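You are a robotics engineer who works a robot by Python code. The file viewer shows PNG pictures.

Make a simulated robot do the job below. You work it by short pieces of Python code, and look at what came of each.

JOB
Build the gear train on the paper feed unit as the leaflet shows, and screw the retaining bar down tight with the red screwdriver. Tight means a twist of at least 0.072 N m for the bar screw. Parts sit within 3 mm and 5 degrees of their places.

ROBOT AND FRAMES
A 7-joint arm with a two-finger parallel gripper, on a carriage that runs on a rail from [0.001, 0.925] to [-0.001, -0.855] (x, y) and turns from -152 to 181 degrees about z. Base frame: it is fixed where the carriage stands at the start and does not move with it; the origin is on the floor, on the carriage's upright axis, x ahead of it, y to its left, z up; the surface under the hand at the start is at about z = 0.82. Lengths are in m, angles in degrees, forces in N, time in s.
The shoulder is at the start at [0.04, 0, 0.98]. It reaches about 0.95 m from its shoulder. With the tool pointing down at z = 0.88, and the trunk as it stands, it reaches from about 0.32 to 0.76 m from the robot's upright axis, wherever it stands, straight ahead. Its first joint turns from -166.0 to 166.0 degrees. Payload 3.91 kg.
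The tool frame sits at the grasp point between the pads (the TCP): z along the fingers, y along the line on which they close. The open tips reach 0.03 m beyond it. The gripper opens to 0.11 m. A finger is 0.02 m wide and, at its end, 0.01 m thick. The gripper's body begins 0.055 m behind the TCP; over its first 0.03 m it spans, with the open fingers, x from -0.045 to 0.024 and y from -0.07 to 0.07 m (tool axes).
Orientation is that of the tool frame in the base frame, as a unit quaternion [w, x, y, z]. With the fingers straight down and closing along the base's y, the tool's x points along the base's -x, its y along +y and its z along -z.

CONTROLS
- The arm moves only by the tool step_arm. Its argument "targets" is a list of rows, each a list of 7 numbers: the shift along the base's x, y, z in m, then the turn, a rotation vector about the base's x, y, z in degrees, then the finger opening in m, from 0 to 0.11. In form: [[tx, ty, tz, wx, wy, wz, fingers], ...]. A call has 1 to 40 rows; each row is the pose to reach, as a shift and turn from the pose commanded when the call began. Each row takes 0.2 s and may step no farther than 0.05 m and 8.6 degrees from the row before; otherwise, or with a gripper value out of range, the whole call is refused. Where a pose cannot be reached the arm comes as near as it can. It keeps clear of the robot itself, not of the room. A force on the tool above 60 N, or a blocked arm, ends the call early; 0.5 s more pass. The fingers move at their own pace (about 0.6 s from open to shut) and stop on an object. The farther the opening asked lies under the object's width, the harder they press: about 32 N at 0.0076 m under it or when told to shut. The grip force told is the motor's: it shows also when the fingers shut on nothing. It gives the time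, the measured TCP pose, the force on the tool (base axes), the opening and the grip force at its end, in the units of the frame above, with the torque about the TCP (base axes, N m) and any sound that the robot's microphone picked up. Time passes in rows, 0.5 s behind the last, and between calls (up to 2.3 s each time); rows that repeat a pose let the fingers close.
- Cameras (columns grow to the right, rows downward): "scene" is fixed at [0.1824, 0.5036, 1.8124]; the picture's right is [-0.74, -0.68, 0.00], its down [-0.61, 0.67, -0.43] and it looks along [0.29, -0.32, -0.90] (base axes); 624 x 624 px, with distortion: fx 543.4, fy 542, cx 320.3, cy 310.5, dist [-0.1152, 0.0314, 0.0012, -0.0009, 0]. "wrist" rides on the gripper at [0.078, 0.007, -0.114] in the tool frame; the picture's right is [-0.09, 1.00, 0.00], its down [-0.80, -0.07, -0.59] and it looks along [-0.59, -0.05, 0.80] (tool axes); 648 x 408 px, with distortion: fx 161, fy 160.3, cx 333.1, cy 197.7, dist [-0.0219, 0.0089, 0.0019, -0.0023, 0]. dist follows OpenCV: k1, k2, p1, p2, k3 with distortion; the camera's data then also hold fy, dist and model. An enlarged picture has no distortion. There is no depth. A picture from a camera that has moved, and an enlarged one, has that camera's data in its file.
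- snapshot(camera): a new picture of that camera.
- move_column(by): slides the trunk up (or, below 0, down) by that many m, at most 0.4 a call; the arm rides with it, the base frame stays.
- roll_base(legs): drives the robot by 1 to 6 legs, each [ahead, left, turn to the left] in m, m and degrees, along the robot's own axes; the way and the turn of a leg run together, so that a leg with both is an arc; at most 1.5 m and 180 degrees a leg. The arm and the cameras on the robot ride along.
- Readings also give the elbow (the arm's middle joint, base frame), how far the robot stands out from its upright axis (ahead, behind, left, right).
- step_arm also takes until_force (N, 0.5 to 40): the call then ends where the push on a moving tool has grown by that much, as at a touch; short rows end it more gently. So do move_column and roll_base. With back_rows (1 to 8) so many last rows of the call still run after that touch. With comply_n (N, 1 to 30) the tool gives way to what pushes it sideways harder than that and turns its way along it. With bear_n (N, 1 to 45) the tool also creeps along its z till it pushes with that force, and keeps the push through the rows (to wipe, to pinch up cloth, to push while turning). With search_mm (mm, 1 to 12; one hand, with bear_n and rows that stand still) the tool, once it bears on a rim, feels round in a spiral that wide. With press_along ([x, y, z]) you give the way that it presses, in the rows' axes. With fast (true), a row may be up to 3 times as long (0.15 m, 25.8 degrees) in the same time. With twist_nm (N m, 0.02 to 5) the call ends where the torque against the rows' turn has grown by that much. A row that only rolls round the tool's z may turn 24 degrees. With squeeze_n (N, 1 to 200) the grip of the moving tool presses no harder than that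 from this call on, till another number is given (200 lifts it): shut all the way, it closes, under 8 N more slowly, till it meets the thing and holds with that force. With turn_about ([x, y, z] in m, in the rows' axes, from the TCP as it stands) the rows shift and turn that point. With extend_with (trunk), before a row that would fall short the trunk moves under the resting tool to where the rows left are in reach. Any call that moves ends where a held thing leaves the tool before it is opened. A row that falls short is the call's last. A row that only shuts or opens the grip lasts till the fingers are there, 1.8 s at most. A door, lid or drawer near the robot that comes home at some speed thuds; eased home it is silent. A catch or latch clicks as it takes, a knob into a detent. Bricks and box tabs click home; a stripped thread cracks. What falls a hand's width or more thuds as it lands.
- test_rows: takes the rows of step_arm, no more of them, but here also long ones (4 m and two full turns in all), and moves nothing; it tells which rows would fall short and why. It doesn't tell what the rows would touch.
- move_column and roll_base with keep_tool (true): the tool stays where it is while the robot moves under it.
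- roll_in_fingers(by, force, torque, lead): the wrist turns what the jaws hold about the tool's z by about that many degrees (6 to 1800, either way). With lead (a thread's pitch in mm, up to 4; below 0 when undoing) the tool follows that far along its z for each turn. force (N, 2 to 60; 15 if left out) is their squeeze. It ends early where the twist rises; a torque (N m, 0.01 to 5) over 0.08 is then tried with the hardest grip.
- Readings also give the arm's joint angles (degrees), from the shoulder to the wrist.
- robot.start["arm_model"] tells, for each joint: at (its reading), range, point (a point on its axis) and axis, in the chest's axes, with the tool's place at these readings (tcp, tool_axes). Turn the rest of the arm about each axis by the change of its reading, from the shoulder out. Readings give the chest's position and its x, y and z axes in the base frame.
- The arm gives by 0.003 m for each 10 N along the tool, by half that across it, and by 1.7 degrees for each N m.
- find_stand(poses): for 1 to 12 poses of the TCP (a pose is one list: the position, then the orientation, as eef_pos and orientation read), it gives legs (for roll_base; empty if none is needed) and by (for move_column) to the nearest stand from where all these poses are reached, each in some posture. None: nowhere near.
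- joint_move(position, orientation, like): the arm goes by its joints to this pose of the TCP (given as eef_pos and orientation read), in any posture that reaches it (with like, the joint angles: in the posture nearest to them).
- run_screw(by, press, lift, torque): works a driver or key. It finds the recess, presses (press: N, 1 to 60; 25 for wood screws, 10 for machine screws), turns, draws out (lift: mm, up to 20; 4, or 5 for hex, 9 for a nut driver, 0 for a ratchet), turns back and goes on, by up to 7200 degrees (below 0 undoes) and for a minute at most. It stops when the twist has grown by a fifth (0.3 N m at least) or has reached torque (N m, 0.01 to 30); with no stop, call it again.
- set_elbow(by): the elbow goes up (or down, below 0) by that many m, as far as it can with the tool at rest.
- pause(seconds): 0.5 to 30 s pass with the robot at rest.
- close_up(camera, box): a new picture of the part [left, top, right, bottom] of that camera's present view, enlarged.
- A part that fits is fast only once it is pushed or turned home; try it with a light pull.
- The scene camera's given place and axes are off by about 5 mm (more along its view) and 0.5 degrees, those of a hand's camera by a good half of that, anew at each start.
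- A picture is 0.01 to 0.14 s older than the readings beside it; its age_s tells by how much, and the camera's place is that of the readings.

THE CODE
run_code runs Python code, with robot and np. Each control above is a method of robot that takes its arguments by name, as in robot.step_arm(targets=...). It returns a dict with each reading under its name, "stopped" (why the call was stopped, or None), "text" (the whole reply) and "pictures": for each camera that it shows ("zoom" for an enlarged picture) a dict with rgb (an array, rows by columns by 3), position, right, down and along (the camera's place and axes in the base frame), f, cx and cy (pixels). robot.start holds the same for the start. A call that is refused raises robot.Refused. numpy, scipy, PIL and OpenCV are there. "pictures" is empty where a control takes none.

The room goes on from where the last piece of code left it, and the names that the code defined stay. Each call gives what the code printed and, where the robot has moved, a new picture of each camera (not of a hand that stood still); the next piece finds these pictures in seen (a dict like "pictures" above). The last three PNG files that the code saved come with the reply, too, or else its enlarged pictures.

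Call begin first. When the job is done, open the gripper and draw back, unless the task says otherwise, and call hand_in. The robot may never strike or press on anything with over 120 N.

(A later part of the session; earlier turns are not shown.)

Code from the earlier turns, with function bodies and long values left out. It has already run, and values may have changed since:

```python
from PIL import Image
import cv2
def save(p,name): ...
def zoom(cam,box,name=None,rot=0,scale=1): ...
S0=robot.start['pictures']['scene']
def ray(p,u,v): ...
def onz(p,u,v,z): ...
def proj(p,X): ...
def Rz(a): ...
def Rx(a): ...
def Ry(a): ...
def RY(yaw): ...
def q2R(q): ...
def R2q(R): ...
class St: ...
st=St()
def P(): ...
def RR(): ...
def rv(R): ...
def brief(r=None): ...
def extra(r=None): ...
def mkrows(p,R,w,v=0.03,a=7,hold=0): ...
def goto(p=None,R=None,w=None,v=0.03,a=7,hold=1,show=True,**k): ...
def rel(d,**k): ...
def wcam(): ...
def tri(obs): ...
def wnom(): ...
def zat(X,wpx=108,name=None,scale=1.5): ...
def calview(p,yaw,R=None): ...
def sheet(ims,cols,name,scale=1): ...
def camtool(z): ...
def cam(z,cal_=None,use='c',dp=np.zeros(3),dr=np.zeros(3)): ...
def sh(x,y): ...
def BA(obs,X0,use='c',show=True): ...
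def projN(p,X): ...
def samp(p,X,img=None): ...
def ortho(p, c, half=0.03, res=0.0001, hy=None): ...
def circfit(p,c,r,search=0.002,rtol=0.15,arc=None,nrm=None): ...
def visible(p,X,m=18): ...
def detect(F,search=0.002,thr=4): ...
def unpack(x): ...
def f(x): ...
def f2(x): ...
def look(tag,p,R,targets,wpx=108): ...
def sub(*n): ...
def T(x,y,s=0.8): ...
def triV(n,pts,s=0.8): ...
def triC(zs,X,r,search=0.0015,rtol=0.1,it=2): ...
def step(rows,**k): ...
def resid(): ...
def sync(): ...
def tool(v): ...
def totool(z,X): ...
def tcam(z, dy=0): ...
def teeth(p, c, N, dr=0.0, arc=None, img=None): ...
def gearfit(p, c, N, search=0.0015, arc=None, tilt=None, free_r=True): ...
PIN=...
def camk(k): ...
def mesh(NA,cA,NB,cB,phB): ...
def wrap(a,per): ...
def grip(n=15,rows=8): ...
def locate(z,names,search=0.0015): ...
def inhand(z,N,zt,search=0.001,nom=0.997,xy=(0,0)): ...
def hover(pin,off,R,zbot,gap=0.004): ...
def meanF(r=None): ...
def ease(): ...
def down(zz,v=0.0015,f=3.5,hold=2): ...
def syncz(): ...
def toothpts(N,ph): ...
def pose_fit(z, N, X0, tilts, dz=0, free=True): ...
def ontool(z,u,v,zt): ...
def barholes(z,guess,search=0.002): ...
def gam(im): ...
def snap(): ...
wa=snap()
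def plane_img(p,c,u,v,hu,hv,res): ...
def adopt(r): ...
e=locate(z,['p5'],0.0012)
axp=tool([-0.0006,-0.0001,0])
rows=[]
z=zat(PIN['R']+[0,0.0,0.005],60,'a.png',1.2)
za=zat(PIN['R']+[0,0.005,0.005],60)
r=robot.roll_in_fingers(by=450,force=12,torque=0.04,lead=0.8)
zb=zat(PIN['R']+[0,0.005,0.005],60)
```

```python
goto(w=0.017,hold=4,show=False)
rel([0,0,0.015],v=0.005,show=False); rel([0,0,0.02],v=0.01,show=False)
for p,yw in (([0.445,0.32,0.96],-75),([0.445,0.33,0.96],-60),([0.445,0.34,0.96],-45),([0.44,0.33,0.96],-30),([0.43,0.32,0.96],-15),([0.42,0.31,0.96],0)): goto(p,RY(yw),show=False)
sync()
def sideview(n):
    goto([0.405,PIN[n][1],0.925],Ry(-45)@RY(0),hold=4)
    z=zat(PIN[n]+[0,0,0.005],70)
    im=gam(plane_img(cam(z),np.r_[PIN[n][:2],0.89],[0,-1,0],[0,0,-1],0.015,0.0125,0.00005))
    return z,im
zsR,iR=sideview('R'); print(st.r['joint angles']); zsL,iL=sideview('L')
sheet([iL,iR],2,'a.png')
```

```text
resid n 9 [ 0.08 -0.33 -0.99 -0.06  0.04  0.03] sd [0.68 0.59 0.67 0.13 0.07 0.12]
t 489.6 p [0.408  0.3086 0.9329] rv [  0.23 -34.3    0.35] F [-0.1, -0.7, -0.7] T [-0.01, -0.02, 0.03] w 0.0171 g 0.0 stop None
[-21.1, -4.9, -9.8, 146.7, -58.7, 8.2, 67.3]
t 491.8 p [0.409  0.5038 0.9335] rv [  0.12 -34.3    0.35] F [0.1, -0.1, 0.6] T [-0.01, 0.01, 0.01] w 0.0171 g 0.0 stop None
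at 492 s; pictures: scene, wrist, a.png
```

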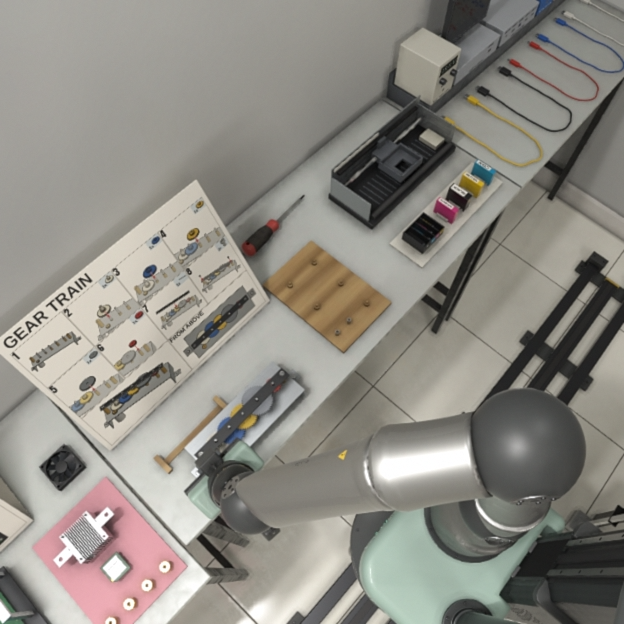

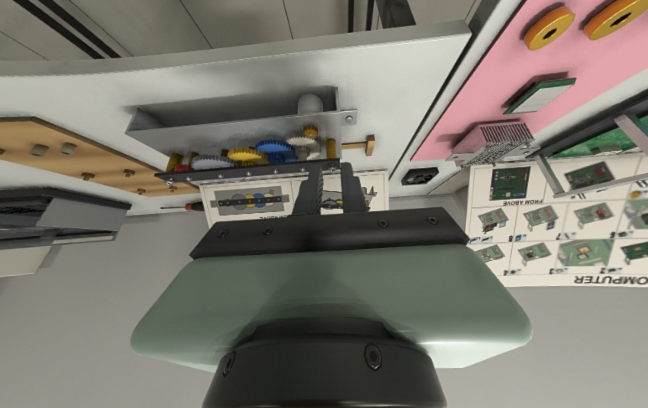

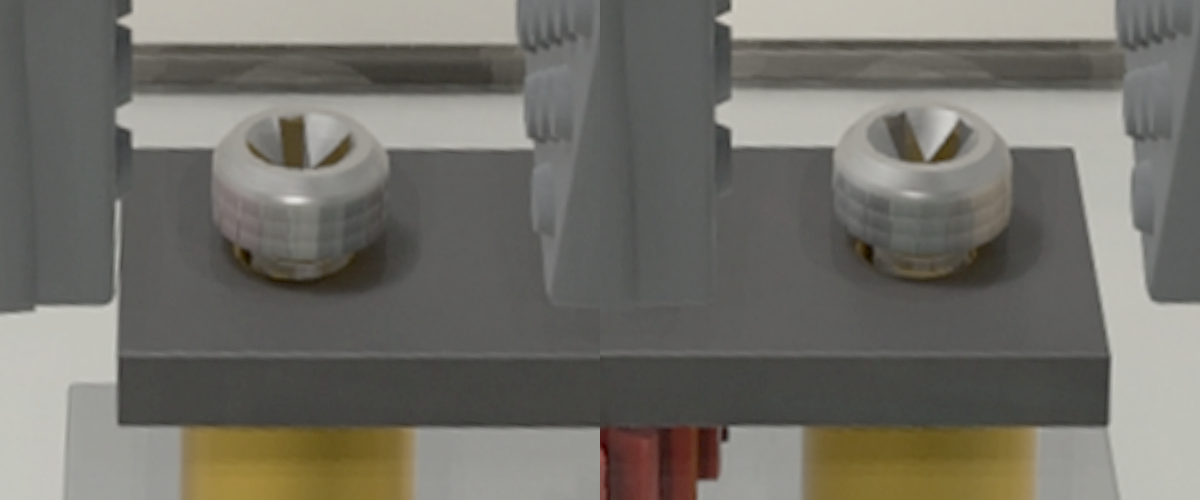

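```python
adopt(st.r); st.w=0.017
_step=step
def step(rows,**k):
    r=_step(rows,**k)
    dp=np.linalg.norm(P()-st.cp)*1000; dr=np.linalg.norm(rv(RR()@st.cR.T))
    short='short' in r['text']
    if short or ((dp>4 or dr>2) and np.linalg.norm(r['force'])<5):
        print('!! off by',round(dp,1),'mm',round(dr,1),'deg'); extra(r)
        st.cp=P(); st.cR=RR(); st.res=[]; r['stopped']=r['stopped'] or 'short'
    return r
for p,t in (([0.42,0.49,0.96],-20),([0.44,0.45,0.98],0),([0.48,0.38,0.98],0),([0.51,0.30,0.98],0),([0.54,0.2,0.98],0),([0.58,0.12,0.98],0),([0.62,0.07,0.97],0)): goto(p,Ry(t)@RY(0),show=False,w=0.09)
sync()
goto([0.68,0.06,0.96],RY(0),hold=4); d1=snap(); da=zat([0.71,0.06,0.83],200,'a.png',2)
goto([0.67,0.08,0.96],RY(90),hold=4); d2=snap(); db=zat([0.71,0.07,0.83],260,'b.png',2)
sheet([d1['rgb'],d2['rgb']],1,'c.png',2)
```

```text
resid n 7 [-0.51  1.   -0.3   0.02  0.32 -0.  ] sd [0.73 0.5  1.1  0.04 0.05 0.  ]
t 501.0 p [0.679  0.0599 0.9597] rv [ 0.   -0.46  0.  ] F [-0.1, -0.2, -0.1] T [-0.02, -0.01, 0.01] w 0.0901 g 0.1 stop None
t 504.5 p [0.6706 0.08   0.9598] rv [ 0.25 -0.25 89.84] F [-0.4, -0.6, 0.4] T [-0.04, -0.03, 0.03] w 0.0901 g 0.1 stop None
at 505 s; pictures: scene, wrist, a.png, b.png, c.png
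```

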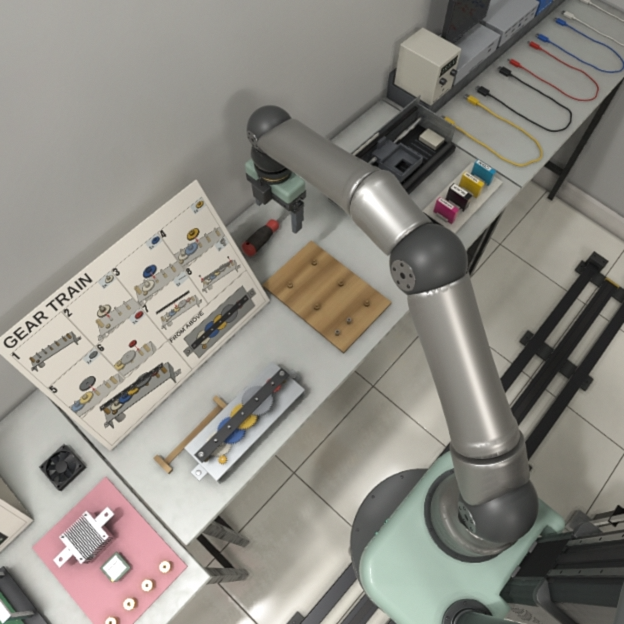

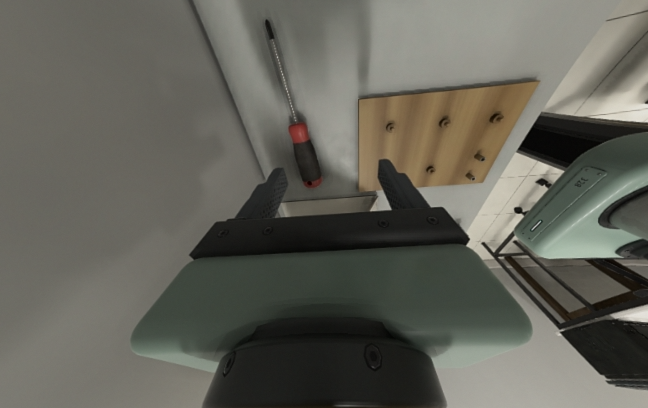

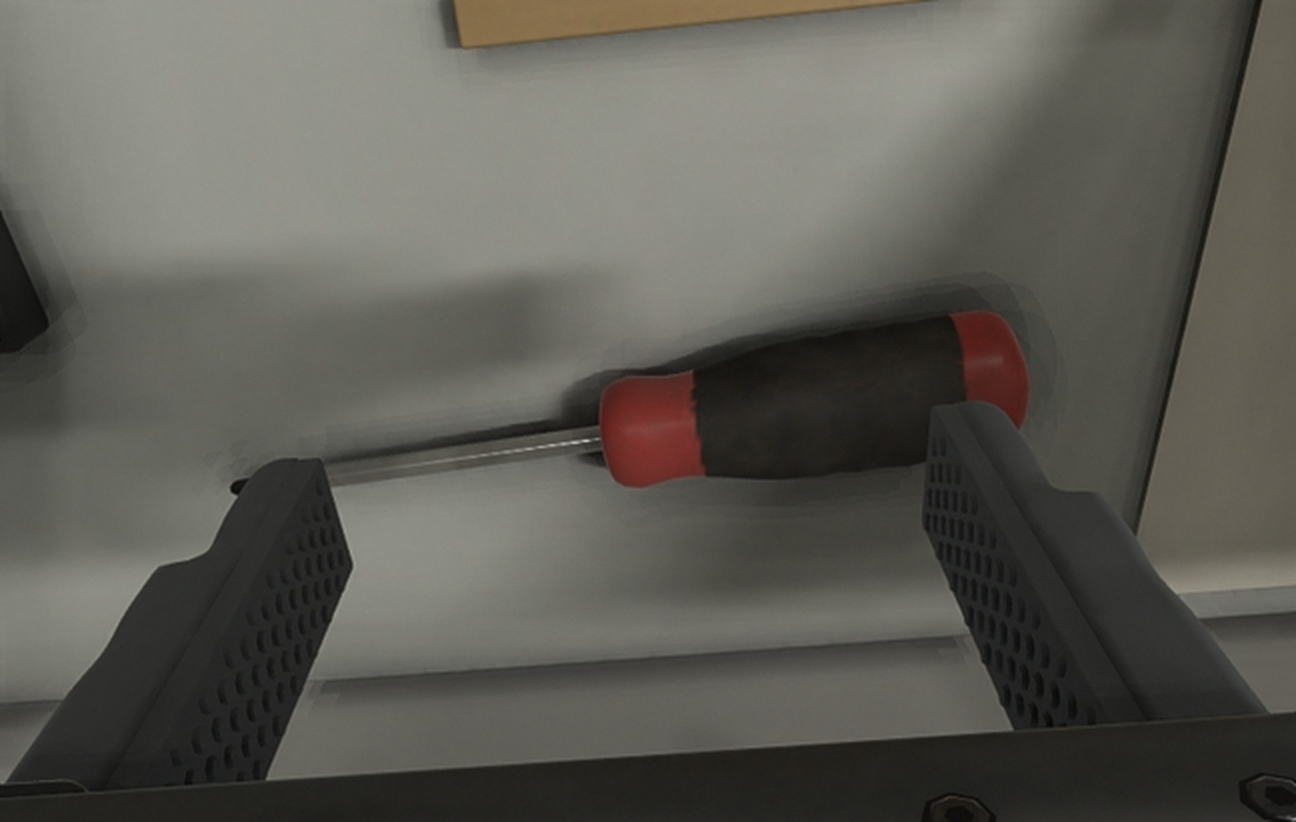

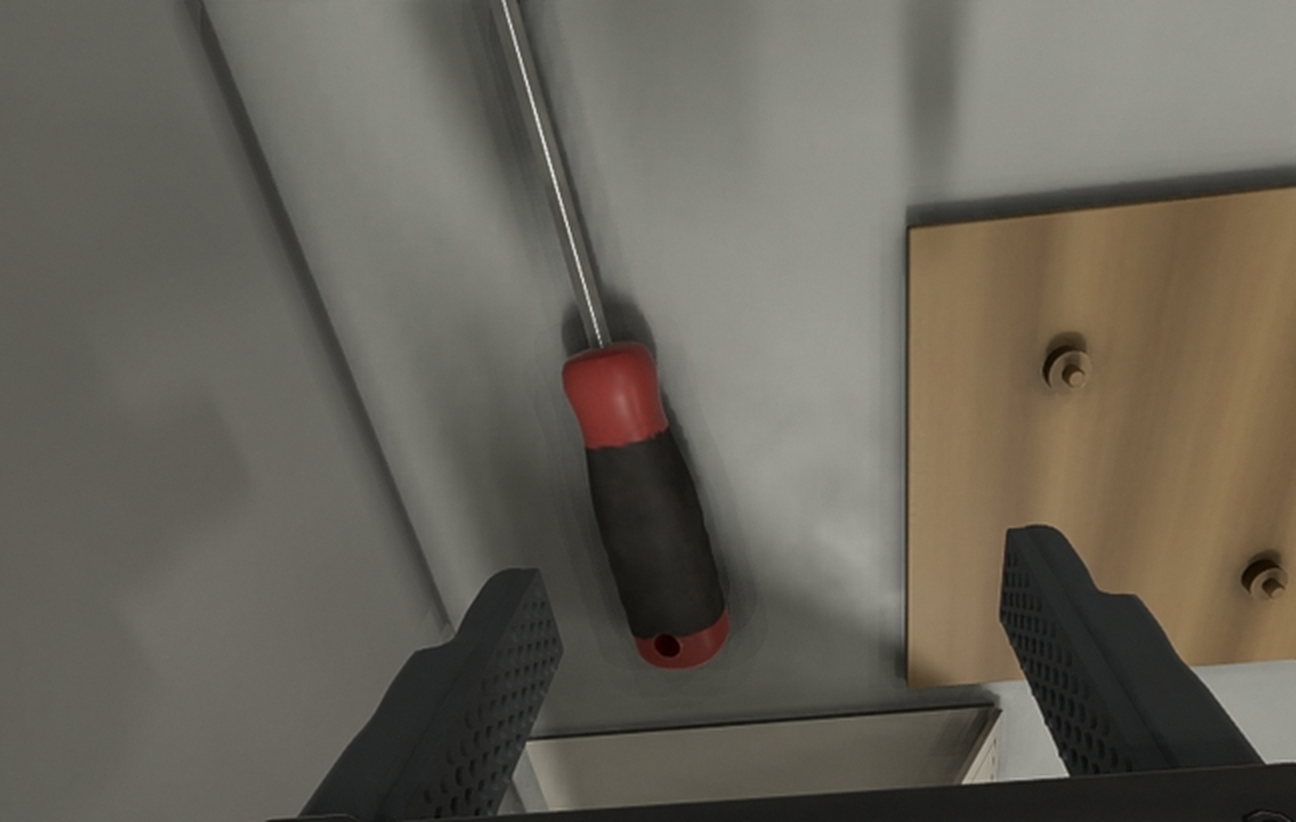

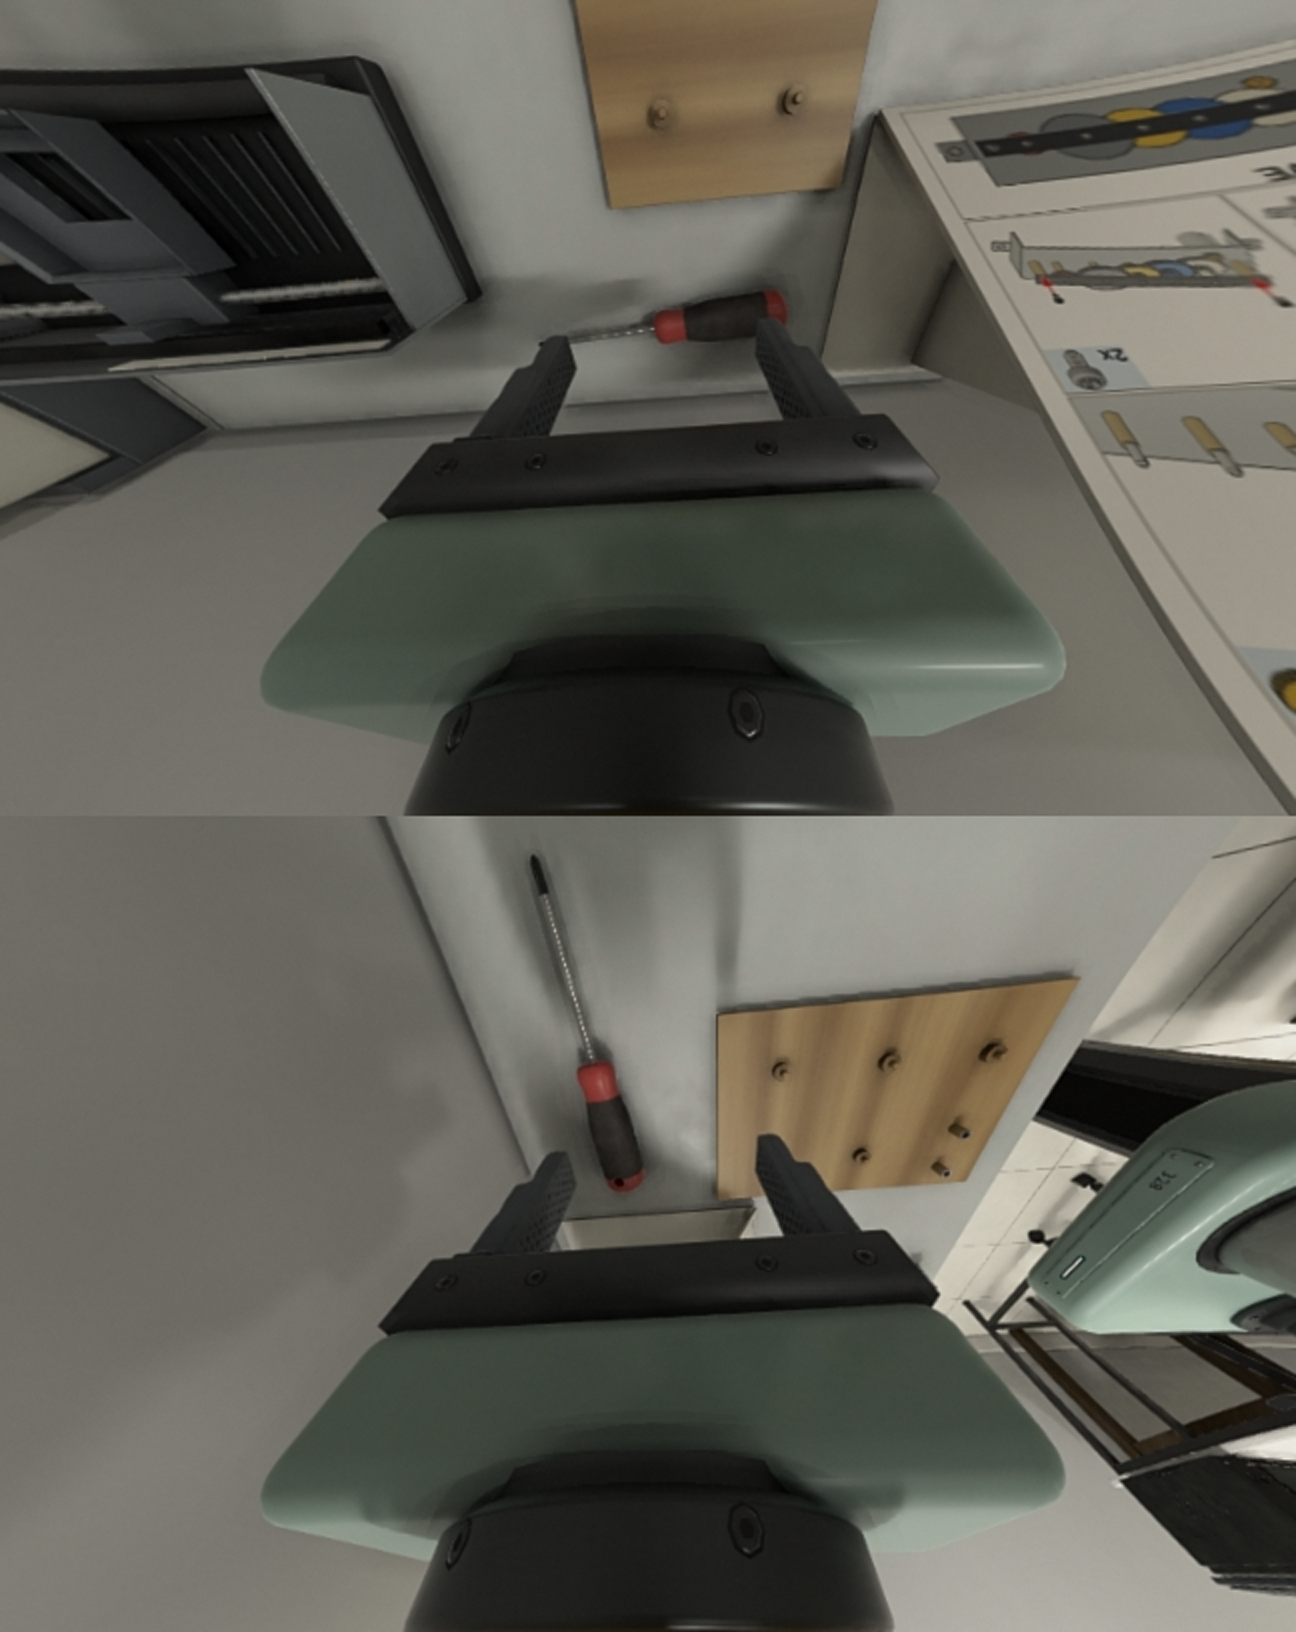

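```python
resid()
print('tip',tri([(cam(da),231/2,488/2),(cam(d2),533/2,(855-816)/2),(S0,303.5,195.7)][:2]))
print('neck',tri([(cam(da),604/2,438/2),(cam(db),601/2,353/2)]))
print('back edge',onz(cam(da),650/2,658/2,0.8195),onz(cam(db),320/2,300/2,0.8195),onz(cam(db),445/2,625/2,0.8195))
print('easel',onz(cam(db),530/2,738/2,0.8195),onz(cam(db),995/2,705/2,0.8195))
print('front edge',onz(cam(wa),440/2,65/2,0.8195),onz(cam(wa),760/2,25/2,0.8195))
print('board',onz(cam(wa),620/2,124/2,0.828),onz(cam(wa),868/2,97/2,0.828),onz(cam(db),908/2,228/2,0.828))
print('cart tray',onz(cam(wa),452/2,153/2,0.822),onz(cam(wa),503/2,290/2,0.822))
sheet([gam(ortho(cam(z),[0.712,0.06,0.835],0.04,0.0002,0.125)) for z in (da,db)],1,'a.png')
```

```text
resid n 9 [-0.04 -0.01 -0.06  0.04 -0.05 -0.02] sd [0.75 0.44 0.97 0.11 0.15 0.05]
tip (array([ 0.7271, -0.0535,  0.8211]), [0.59, 0.59])
neck (array([0.716 , 0.0504, 0.8339]), [0.99, 0.99])
back edge [0.7958 0.0549 0.8195] [0.7974 0.0328 0.8195] [0.7985 0.1402 0.8195]
easel [0.7821 0.1949 0.8195] [0.5939 0.1951 0.8195]
front edge [ 0.3696 -0.0675  0.8195] [0.3698 0.1159 0.8195]
board [0.4054 0.0322 0.828 ] [0.4056 0.1797 0.828 ] [0.6303 0.0293 0.828 ]
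cart tray [ 0.4095 -0.0794  0.822 ] [ 0.4998 -0.0813  0.822 ]
at 505 s; pictures: a.png
```

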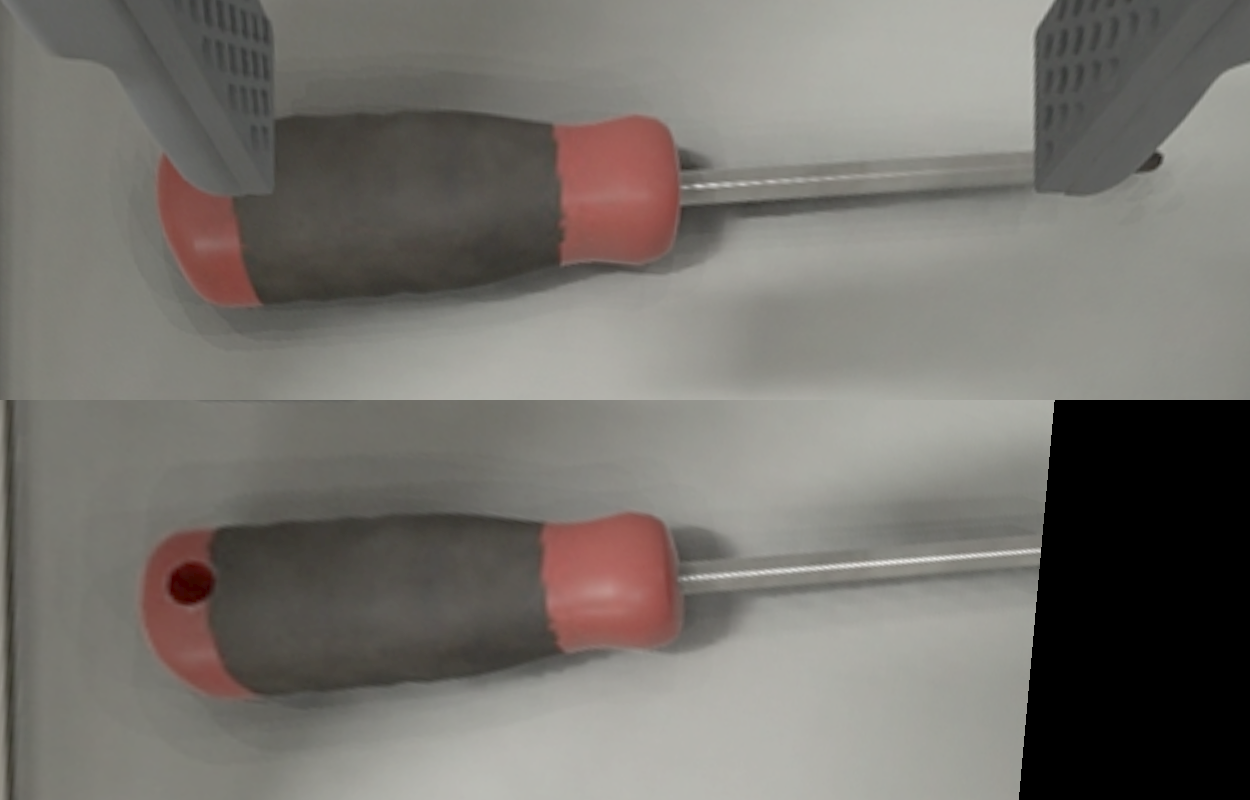

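```python
def test(poses,w=0.05):
    rows=[]
    for p,R in poses:
        rows.append([float(x) for x in list(np.array(p)-st.cp)+list(rv(R@st.cR.T))+[w]])
    r=robot.test_rows(targets=rows); print(r['text']); return r
y0=-0.025
path=[([0.711,0.095,0.95],RY(96)),([0.711,0.095,0.857],RY(96)),([0.711,0.095,0.99],RY(96)),([0.55,0.05,1.0],RY(96)),([0.48,0.0,1.0],RY(10)),([0.45,y0,1.0],RY(-85))]
test(path)
for Rh in (Ry(-84)@RY(180),Ry(-84)@RY(0)):
    r=robot.find_stand(poses=[[0.412,y0,0.84]+R2q(Rh),[0.33,y0,0.85]+R2q(Rh),[0.412,y0,0.95]+R2q(Rh),[0.43,y0,0.857]+R2q(RY(180))]); print(r['text'])
```

```text
every row is in reach
legs: []
by: 0.0
legs: []
by: 0.0
at 505 s; pictures: scene, wrist
```

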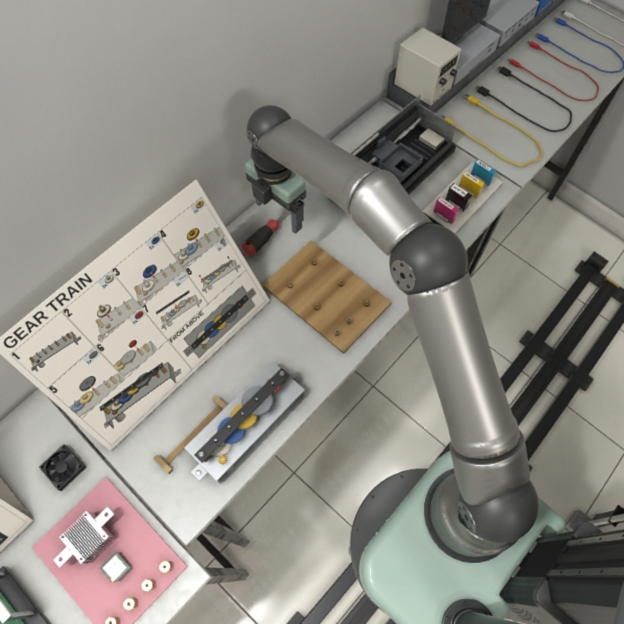

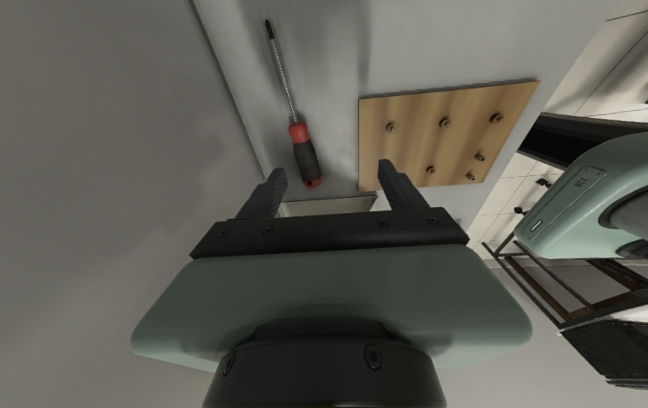

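```python
goto([0.60,0.06,1.0],RY(90),w=0.05,show=False)
for p,yw in (([0.52,0.02,1.0],0),([0.46,y0,1.0],-90),([0.43,y0,0.98],-179.9)):
    goto(p,RY(yw)); print(st.r['joint angles'])
Rh=Ry(-84)@RY(180)
test([([0.43,y0,0.857],RY(180)),([0.43,y0,0.95],RY(180)),([0.39,y0,0.95],Ry(-42)@RY(180)),([0.34,y0,0.92],Rh),([0.33,y0,0.85],Rh),([0.412,y0,0.84],Rh),([0.412,y0,0.95],Rh),([0.43,y0,1.02],Ry(-42)@RY(180)),([0.44,y0,1.1],RY(180))])
```

```text
t 509.2 p [0.5202 0.0196 1.0005] rv [-0.11 -0.23 -0.34] F [-0.1, 1.3, 0.5] T [0.04, 0.01, 0.01] w 0.0498 g 0.1 stop None
[27.2, 24.0, 1.0, 89.3, -0.6, 66.4, -25.6]
t 512.3 p [ 0.4592 -0.0237  1.0003] rv [ -0.13  -0.25 -90.32] F [0.6, 0.4, 0.7] T [0.0, 0.02, 0.0] w 0.0498 g 0.1 stop None
[20.3, 20.5, -17.5, 95.4, 6.4, 64.9, 51.1]
t 515.3 p [ 0.43   -0.0259  0.98  ] rv [  0.18   0.   179.77] F [0.9, -0.7, -0.7] T [0.0, -0.03, 0.01] w 0.0498 g 0.0 stop None
[8.0, 20.7, -34.8, 102.1, 13.3, 61.6, 132.7]
every row is in reach
at 515 s; pictures: scene, wrist
```

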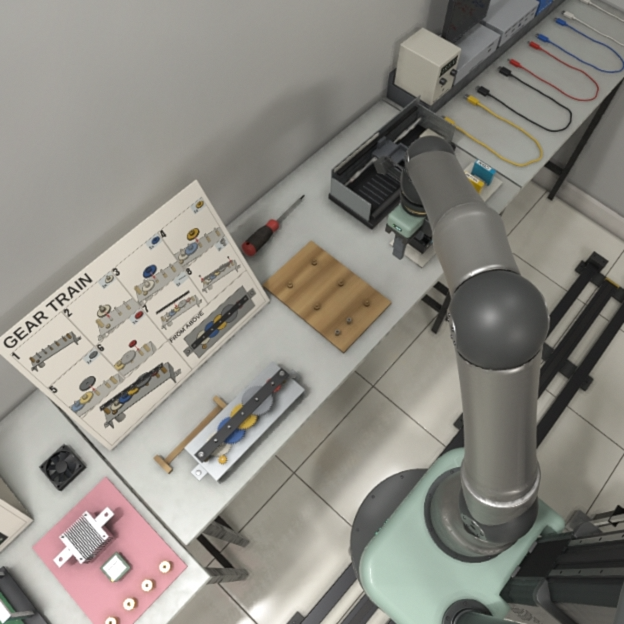

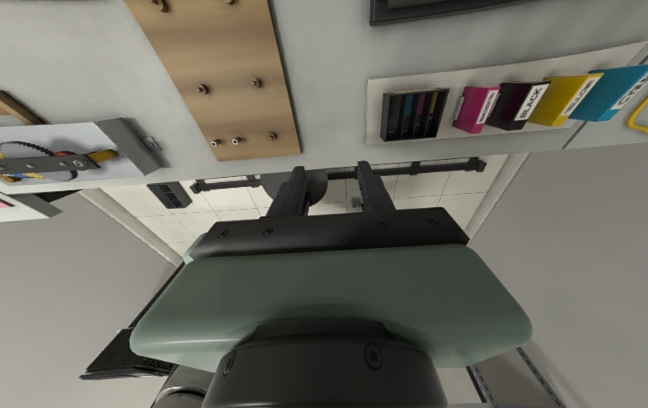

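```python
y0=-0.02
for p,R in (([0.39,y0,0.96],Ry(-42)@RY(180)),([0.34,y0,0.93],Rh),([0.32,y0,0.86],Rh)):
    goto(p,R,a=5,v=0.02); print(st.r['joint angles'],st.r['elbow'])
```

```text
t 517.6 p [ 0.3907 -0.021   0.9594] rv [-64.14  -0.18 167.82] F [-0.2, -0.4, 0.1] T [-0.02, 0.01, -0.02] w 0.0498 g 0.1 stop None
[27.1, 7.2, -26.8, 131.0, 71.5, 37.5, 69.6] [0.1049, 0.2075, 1.3529]
t 519.8 p [ 0.3392 -0.0204  0.9308] rv [-120.12   -0.36  133.59] F [0.0, -1.6, 0.1] T [-0.02, 0.0, -0.02] w 0.0498 g 0.1 stop None
[47.3, 29.2, -25.4, 144.9, 110.7, 92.4, 12.3] [0.1741, 0.0879, 1.2954]
t 521.1 p [ 0.3193 -0.0188  0.8596] rv [-120.1    -0.36  133.77] F [-0.2, -0.1, 0.6] T [0.02, -0.04, 0.01] w 0.0498 g 0.0 stop None
[52.0, 44.0, -23.2, 143.4, 110.3, 100.4, 1.3] [0.2055, 0.0228, 1.233]
at 521 s; pictures: scene, wrist
```

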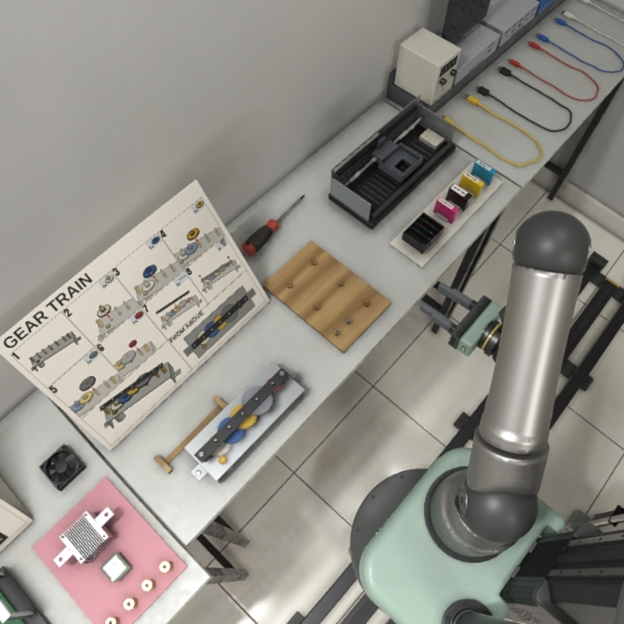

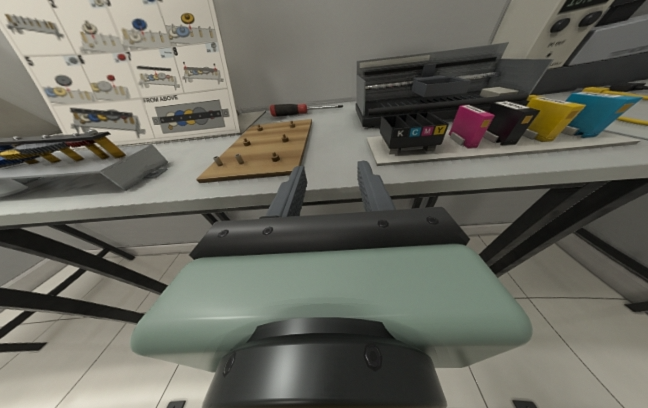

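```python
zsd=zat([0.715,0.05,0.835],100,'a.png',2)
dirh=np.array([0.106,-0.994,0]); 
im=gam(plane_img(cam(zsd),[0.716,0.0504,0.835],dirh,[0,0,-1],0.12,0.035,0.0002)); 
for k in range(0,350,50): cv2.line(im,(0,k+25),(1200,k+25),(0,255,0),1)
Image.fromarray(im).save('b.png')
for p,R in (([0.34,y0,0.93],Rh),([0.39,y0,0.96],Ry(-42)@RY(180)),([0.43,y0,0.99],RY(-179.9)),([0.46,y0,1.0],RY(-90)),([0.52,0.02,1.0],RY(0)),([0.62,0.07,0.99],RY(90))):
    goto(p,R,a=6,v=0.025,show=False)
goto([0.7112,0.095,0.93],RY(96),w=0.056,v=0.015,hold=4,until_force=5); print(st.r['joint angles'])
z=zat([0.711,0.095,0.838],200,'c.png',1.5)
```

```text
t 542.1 p [0.7102 0.0955 0.9298] rv [-0.13 -0.26 95.91] F [-0.2, -0.4, 0.2] T [0.0, 0.01, 0.05] w 0.0559 g 0.1 stop None
[21.3, 55.3, 19.1, 47.5, -15.7, 79.0, -103.0]
at 542 s; pictures: scene, wrist, a.png, b.png, c.png
```

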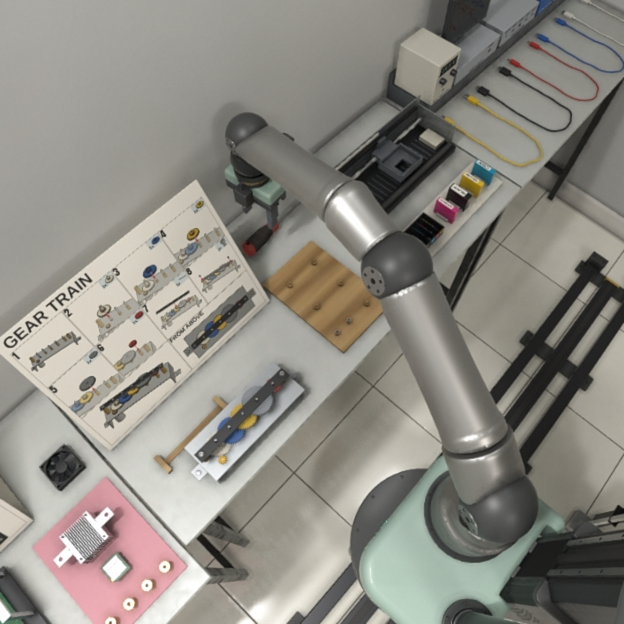

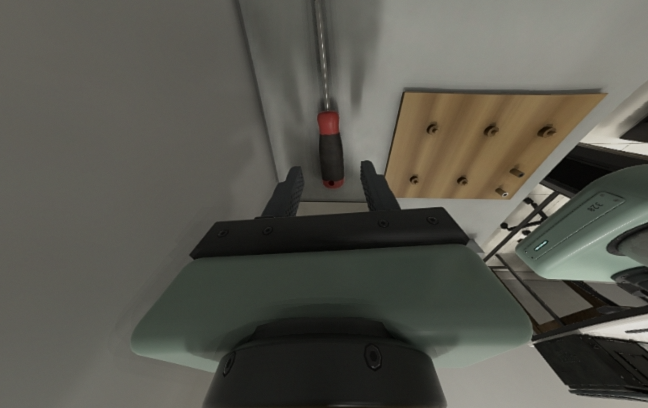

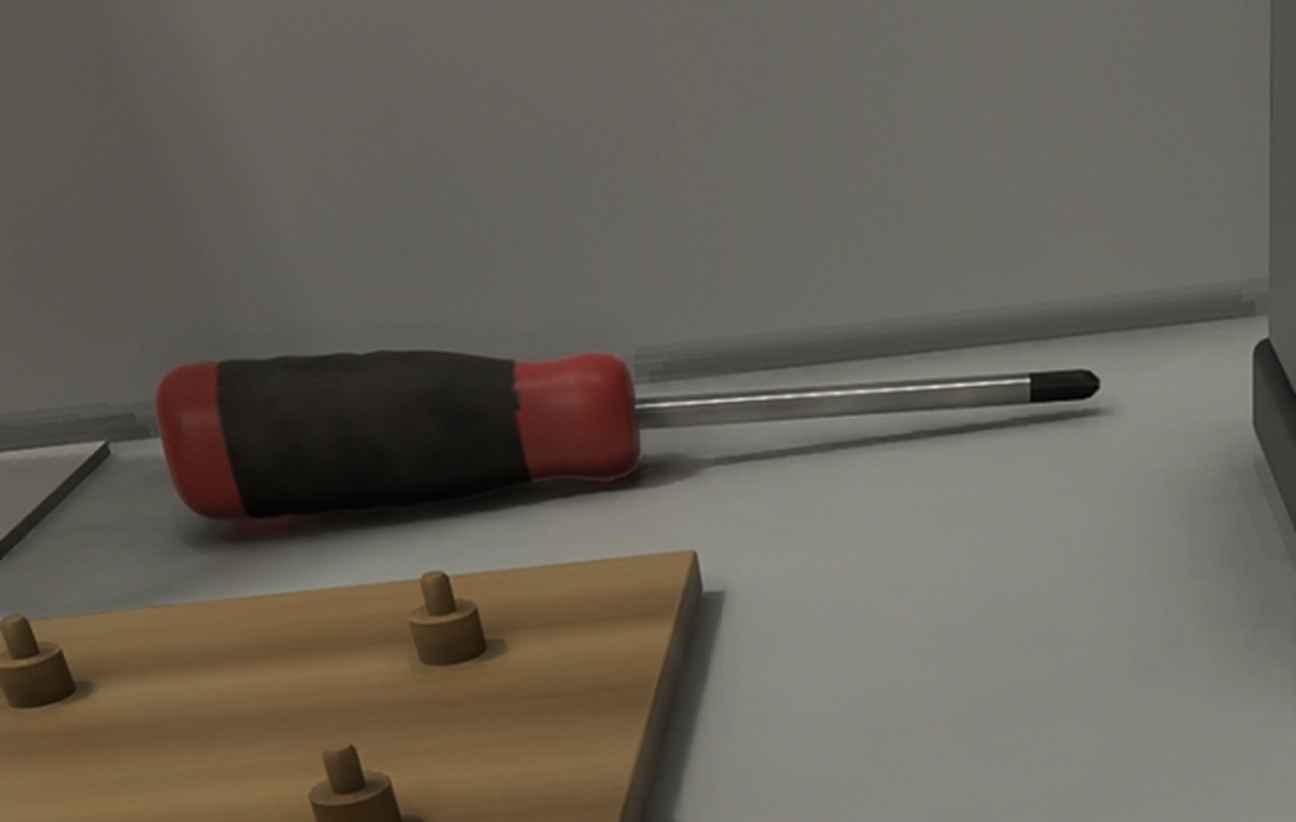

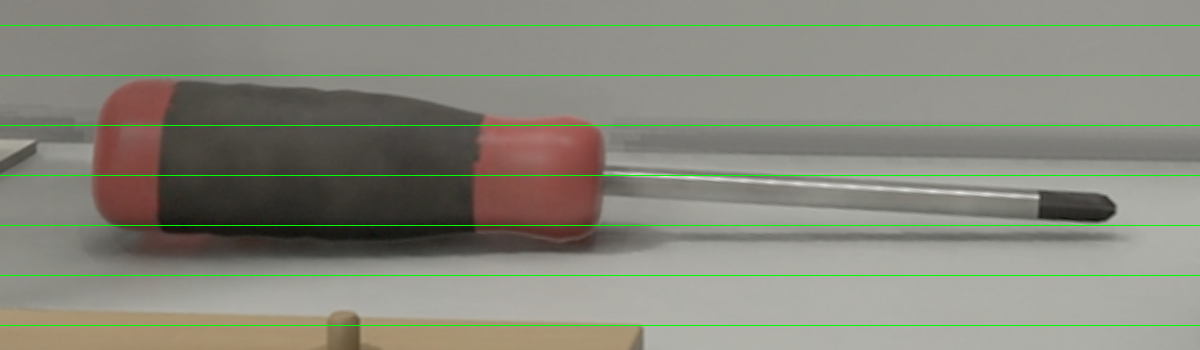

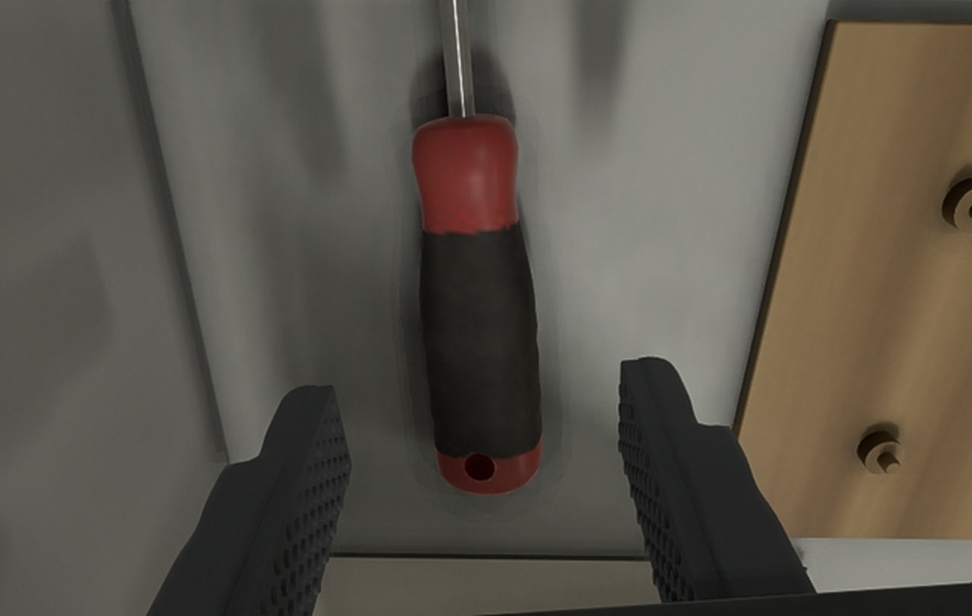

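```python
SD0=np.array([0.7104,0.103,0.857])
goto(SD0+[0,0,0.035],RY(96),v=0.008,hold=1,until_force=4)
goto(SD0,RY(96),v=0.004,hold=4,until_force=4)
z=zat(tool([0.02,0,0.022]),260,'a.png',1.5)
im=gam(plane_img(tcam(z),[0.03,0,0.0225],[1,0,0],[0,1,0],0.09,0.035,0.00015)); cv2.line(im,(0,233),(1200,233),(0,255,0),1); Image.fromarray(im).save('b.png')
```

```text
t 544.1 p [0.7102 0.103  0.8933] rv [-0.13 -0.26 95.91] F [0.9, -0.8, 0.0] T [-0.04, -0.04, 0.04] w 0.0559 g 0.1 stop None
t 546.9 p [0.7107 0.1035 0.8569] rv [-0.13 -0.26 95.91] F [-0.7, -0.6, -0.3] T [-0.01, -0.02, -0.01] w 0.0559 g 0.0 stop None
at 547 s; pictures: scene, wrist, a.png, b.png
```

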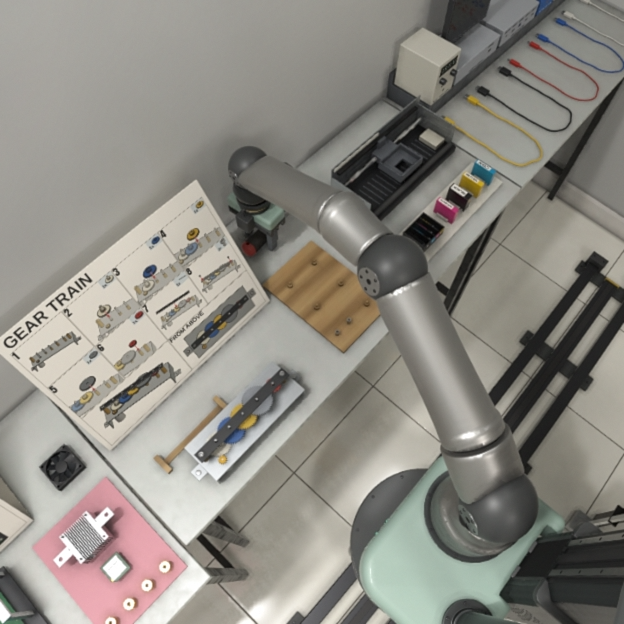

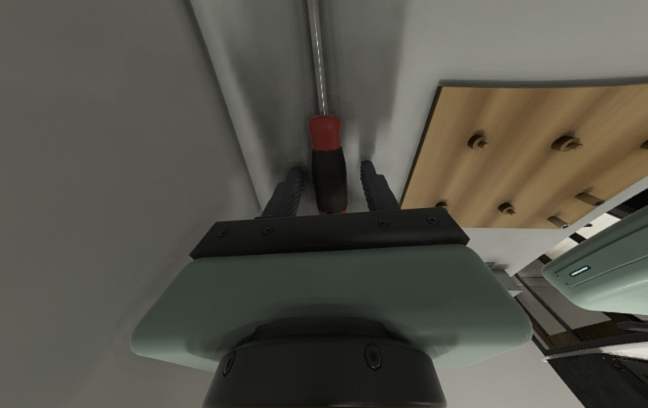

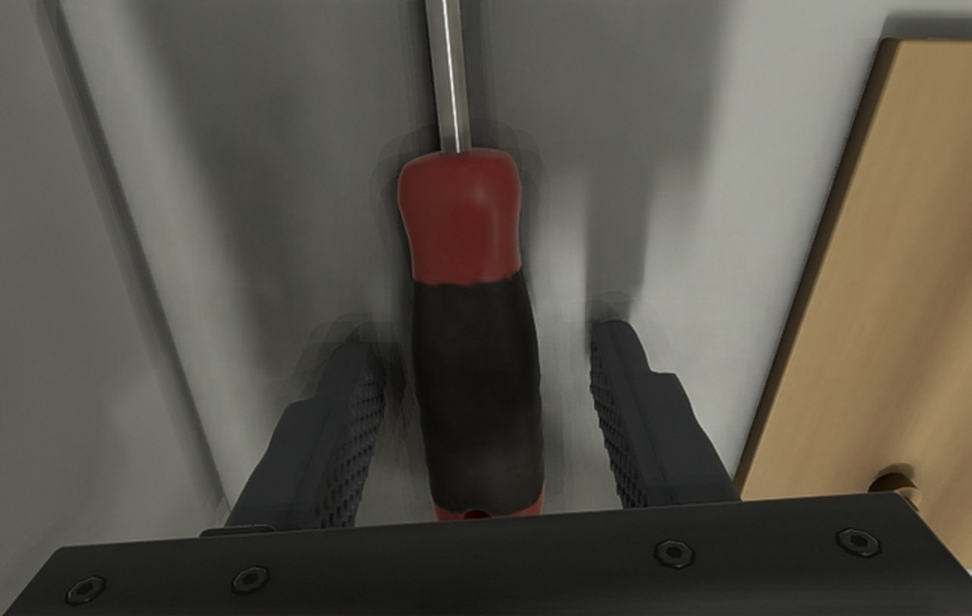

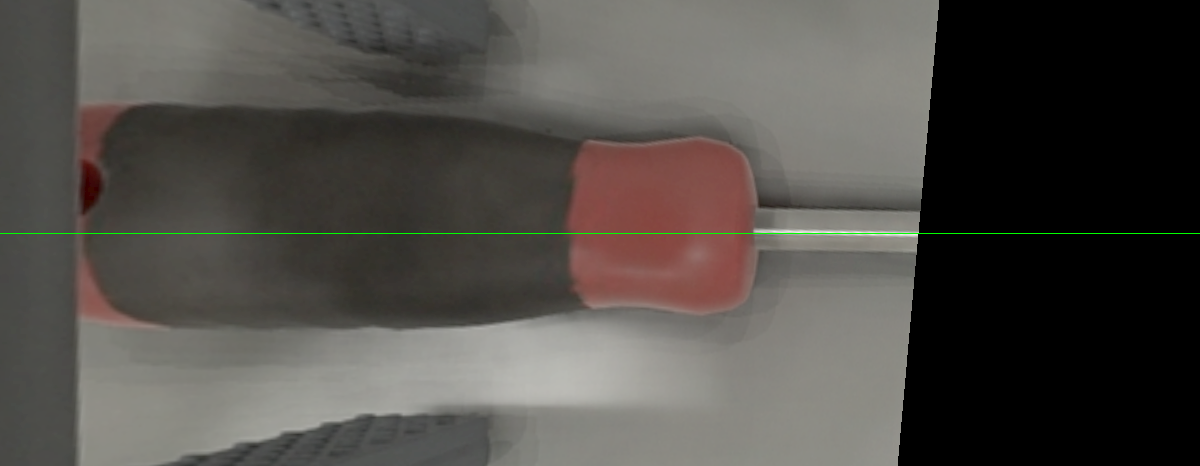

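```python
goto(tool([0,-0.0019,0]),RY(94.7),hold=3)
SD0=st.cp.copy(); SR0=st.cR.copy(); print(SD0)
grip(30,10); print(meanF())
rel([0,0,0.012],v=0.003,until_force=6); print(meanF())
rel([-0.01,0,0.05],v=0.012,hold=3); print(meanF(),st.r['wrist_torque'])
z=zat(tool([0.02,0,0.022]),260,'a.png',1.2)
im=gam(plane_img(tcam(z),[0.03,0,0.0225],[1,0,0],[0,1,0],0.09,0.035,0.00015)); cv2.line(im,(0,233),(1200,233),(0,255,0),1); Image.fromarray(im).save('b.png')
```

```text
t 547.8 p [0.7123 0.1037 0.857 ] rv [ 0.   -0.13 94.54] F [0.0, -0.6, -0.3] T [-0.03, -0.01, 0.0] w 0.0559 g 0.1 stop None
[0.7123 0.1032 0.857 ]
t 550.2 p [0.7124 0.1037 0.8568] rv [ 0.   -0.13 94.54] F [0.4, -0.9, -0.4] T [0.02, 0.04, 0.02] w 0.0326 g 32.3 stop None
[-0.14 -0.04  0.04]
t 551.6 p [0.7125 0.1037 0.8686] rv [ 0.   -0.26 94.54] F [0.3, 0.1, -0.8] T [0.01, 0.0, 0.0] w 0.0326 g 32.7 stop None
[ 0.3  0.1 -0.8]
t 553.3 p [0.7024 0.1032 0.9191] rv [ 0.   -0.26 94.54] F [0.3, -0.3, -0.4] T [0.05, 0.02, -0.06] w 0.0326 g 32.8 stop None
[ 0.15  0.13 -0.64] [0.05, 0.02, -0.06]
at 553 s; pictures: scene, wrist, a.png, b.png
```

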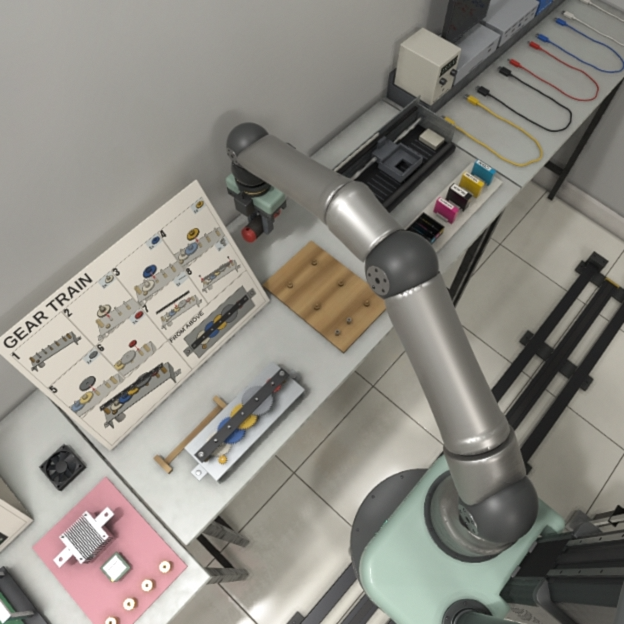

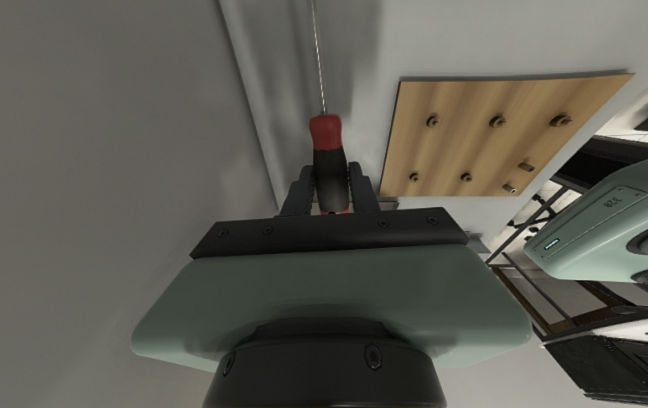

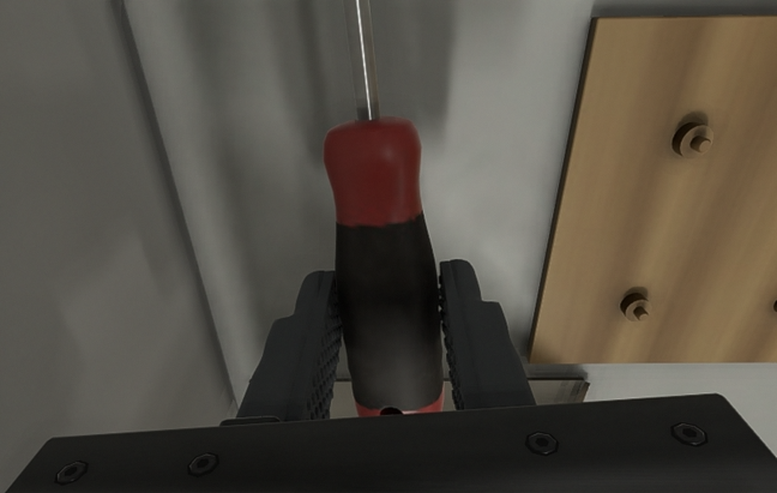

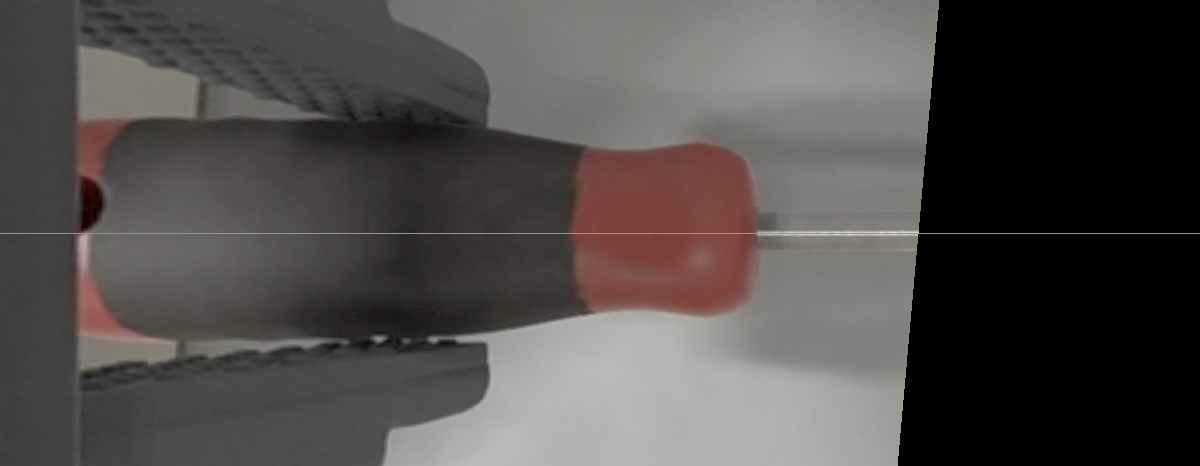

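```python
for p,R in (([0.69,0.095,0.98],SR0),([0.60,0.06,1.0],RY(90)),([0.52,0.02,1.0],RY(0)),([0.46,y0,1.0],RY(-90)),([0.4215,y0,0.98],RY(-179.9))):
    goto(p,R,a=5,v=0.02,show=False)
goto([0.4215,y0,0.885],RY(180),v=0.012,hold=3)
sa=snap(); zoom('scene',[330,200,460,330],'a.png',0,1.2)
down(0.864,0.004,3,hold=1)
down(0.8555,0.0008,2.5)
```

```text
t 570.6 p [ 0.4203 -0.0188  0.8855] rv [  0.36  -0.36 179.54] F [0.3, -0.7, -0.5] T [-0.03, 0.06, 0.02] w 0.0325 g 31.9 stop None
t 572.2 p [ 0.422  -0.0203  0.865 ] rv [  0.36  -0.36 179.66] F [-0.2, -0.3, 0.1] T [-0.02, 0.06, -0.01] w 0.0325 g 31.7 stop None
t 574.8 p [ 0.4219 -0.0196  0.8585] rv [  0.18  -0.36 179.54] F [0.2, 0.5, 0.1] T [-0.02, 0.04, -0.03] w 0.0325 g 31.9 stop stopped in row 11: the force on the tool changed by as much as was asked; the commanded pose now lies on the row's line, as far along as the tool got
at 575 s; pictures: scene, wrist, a.png
```

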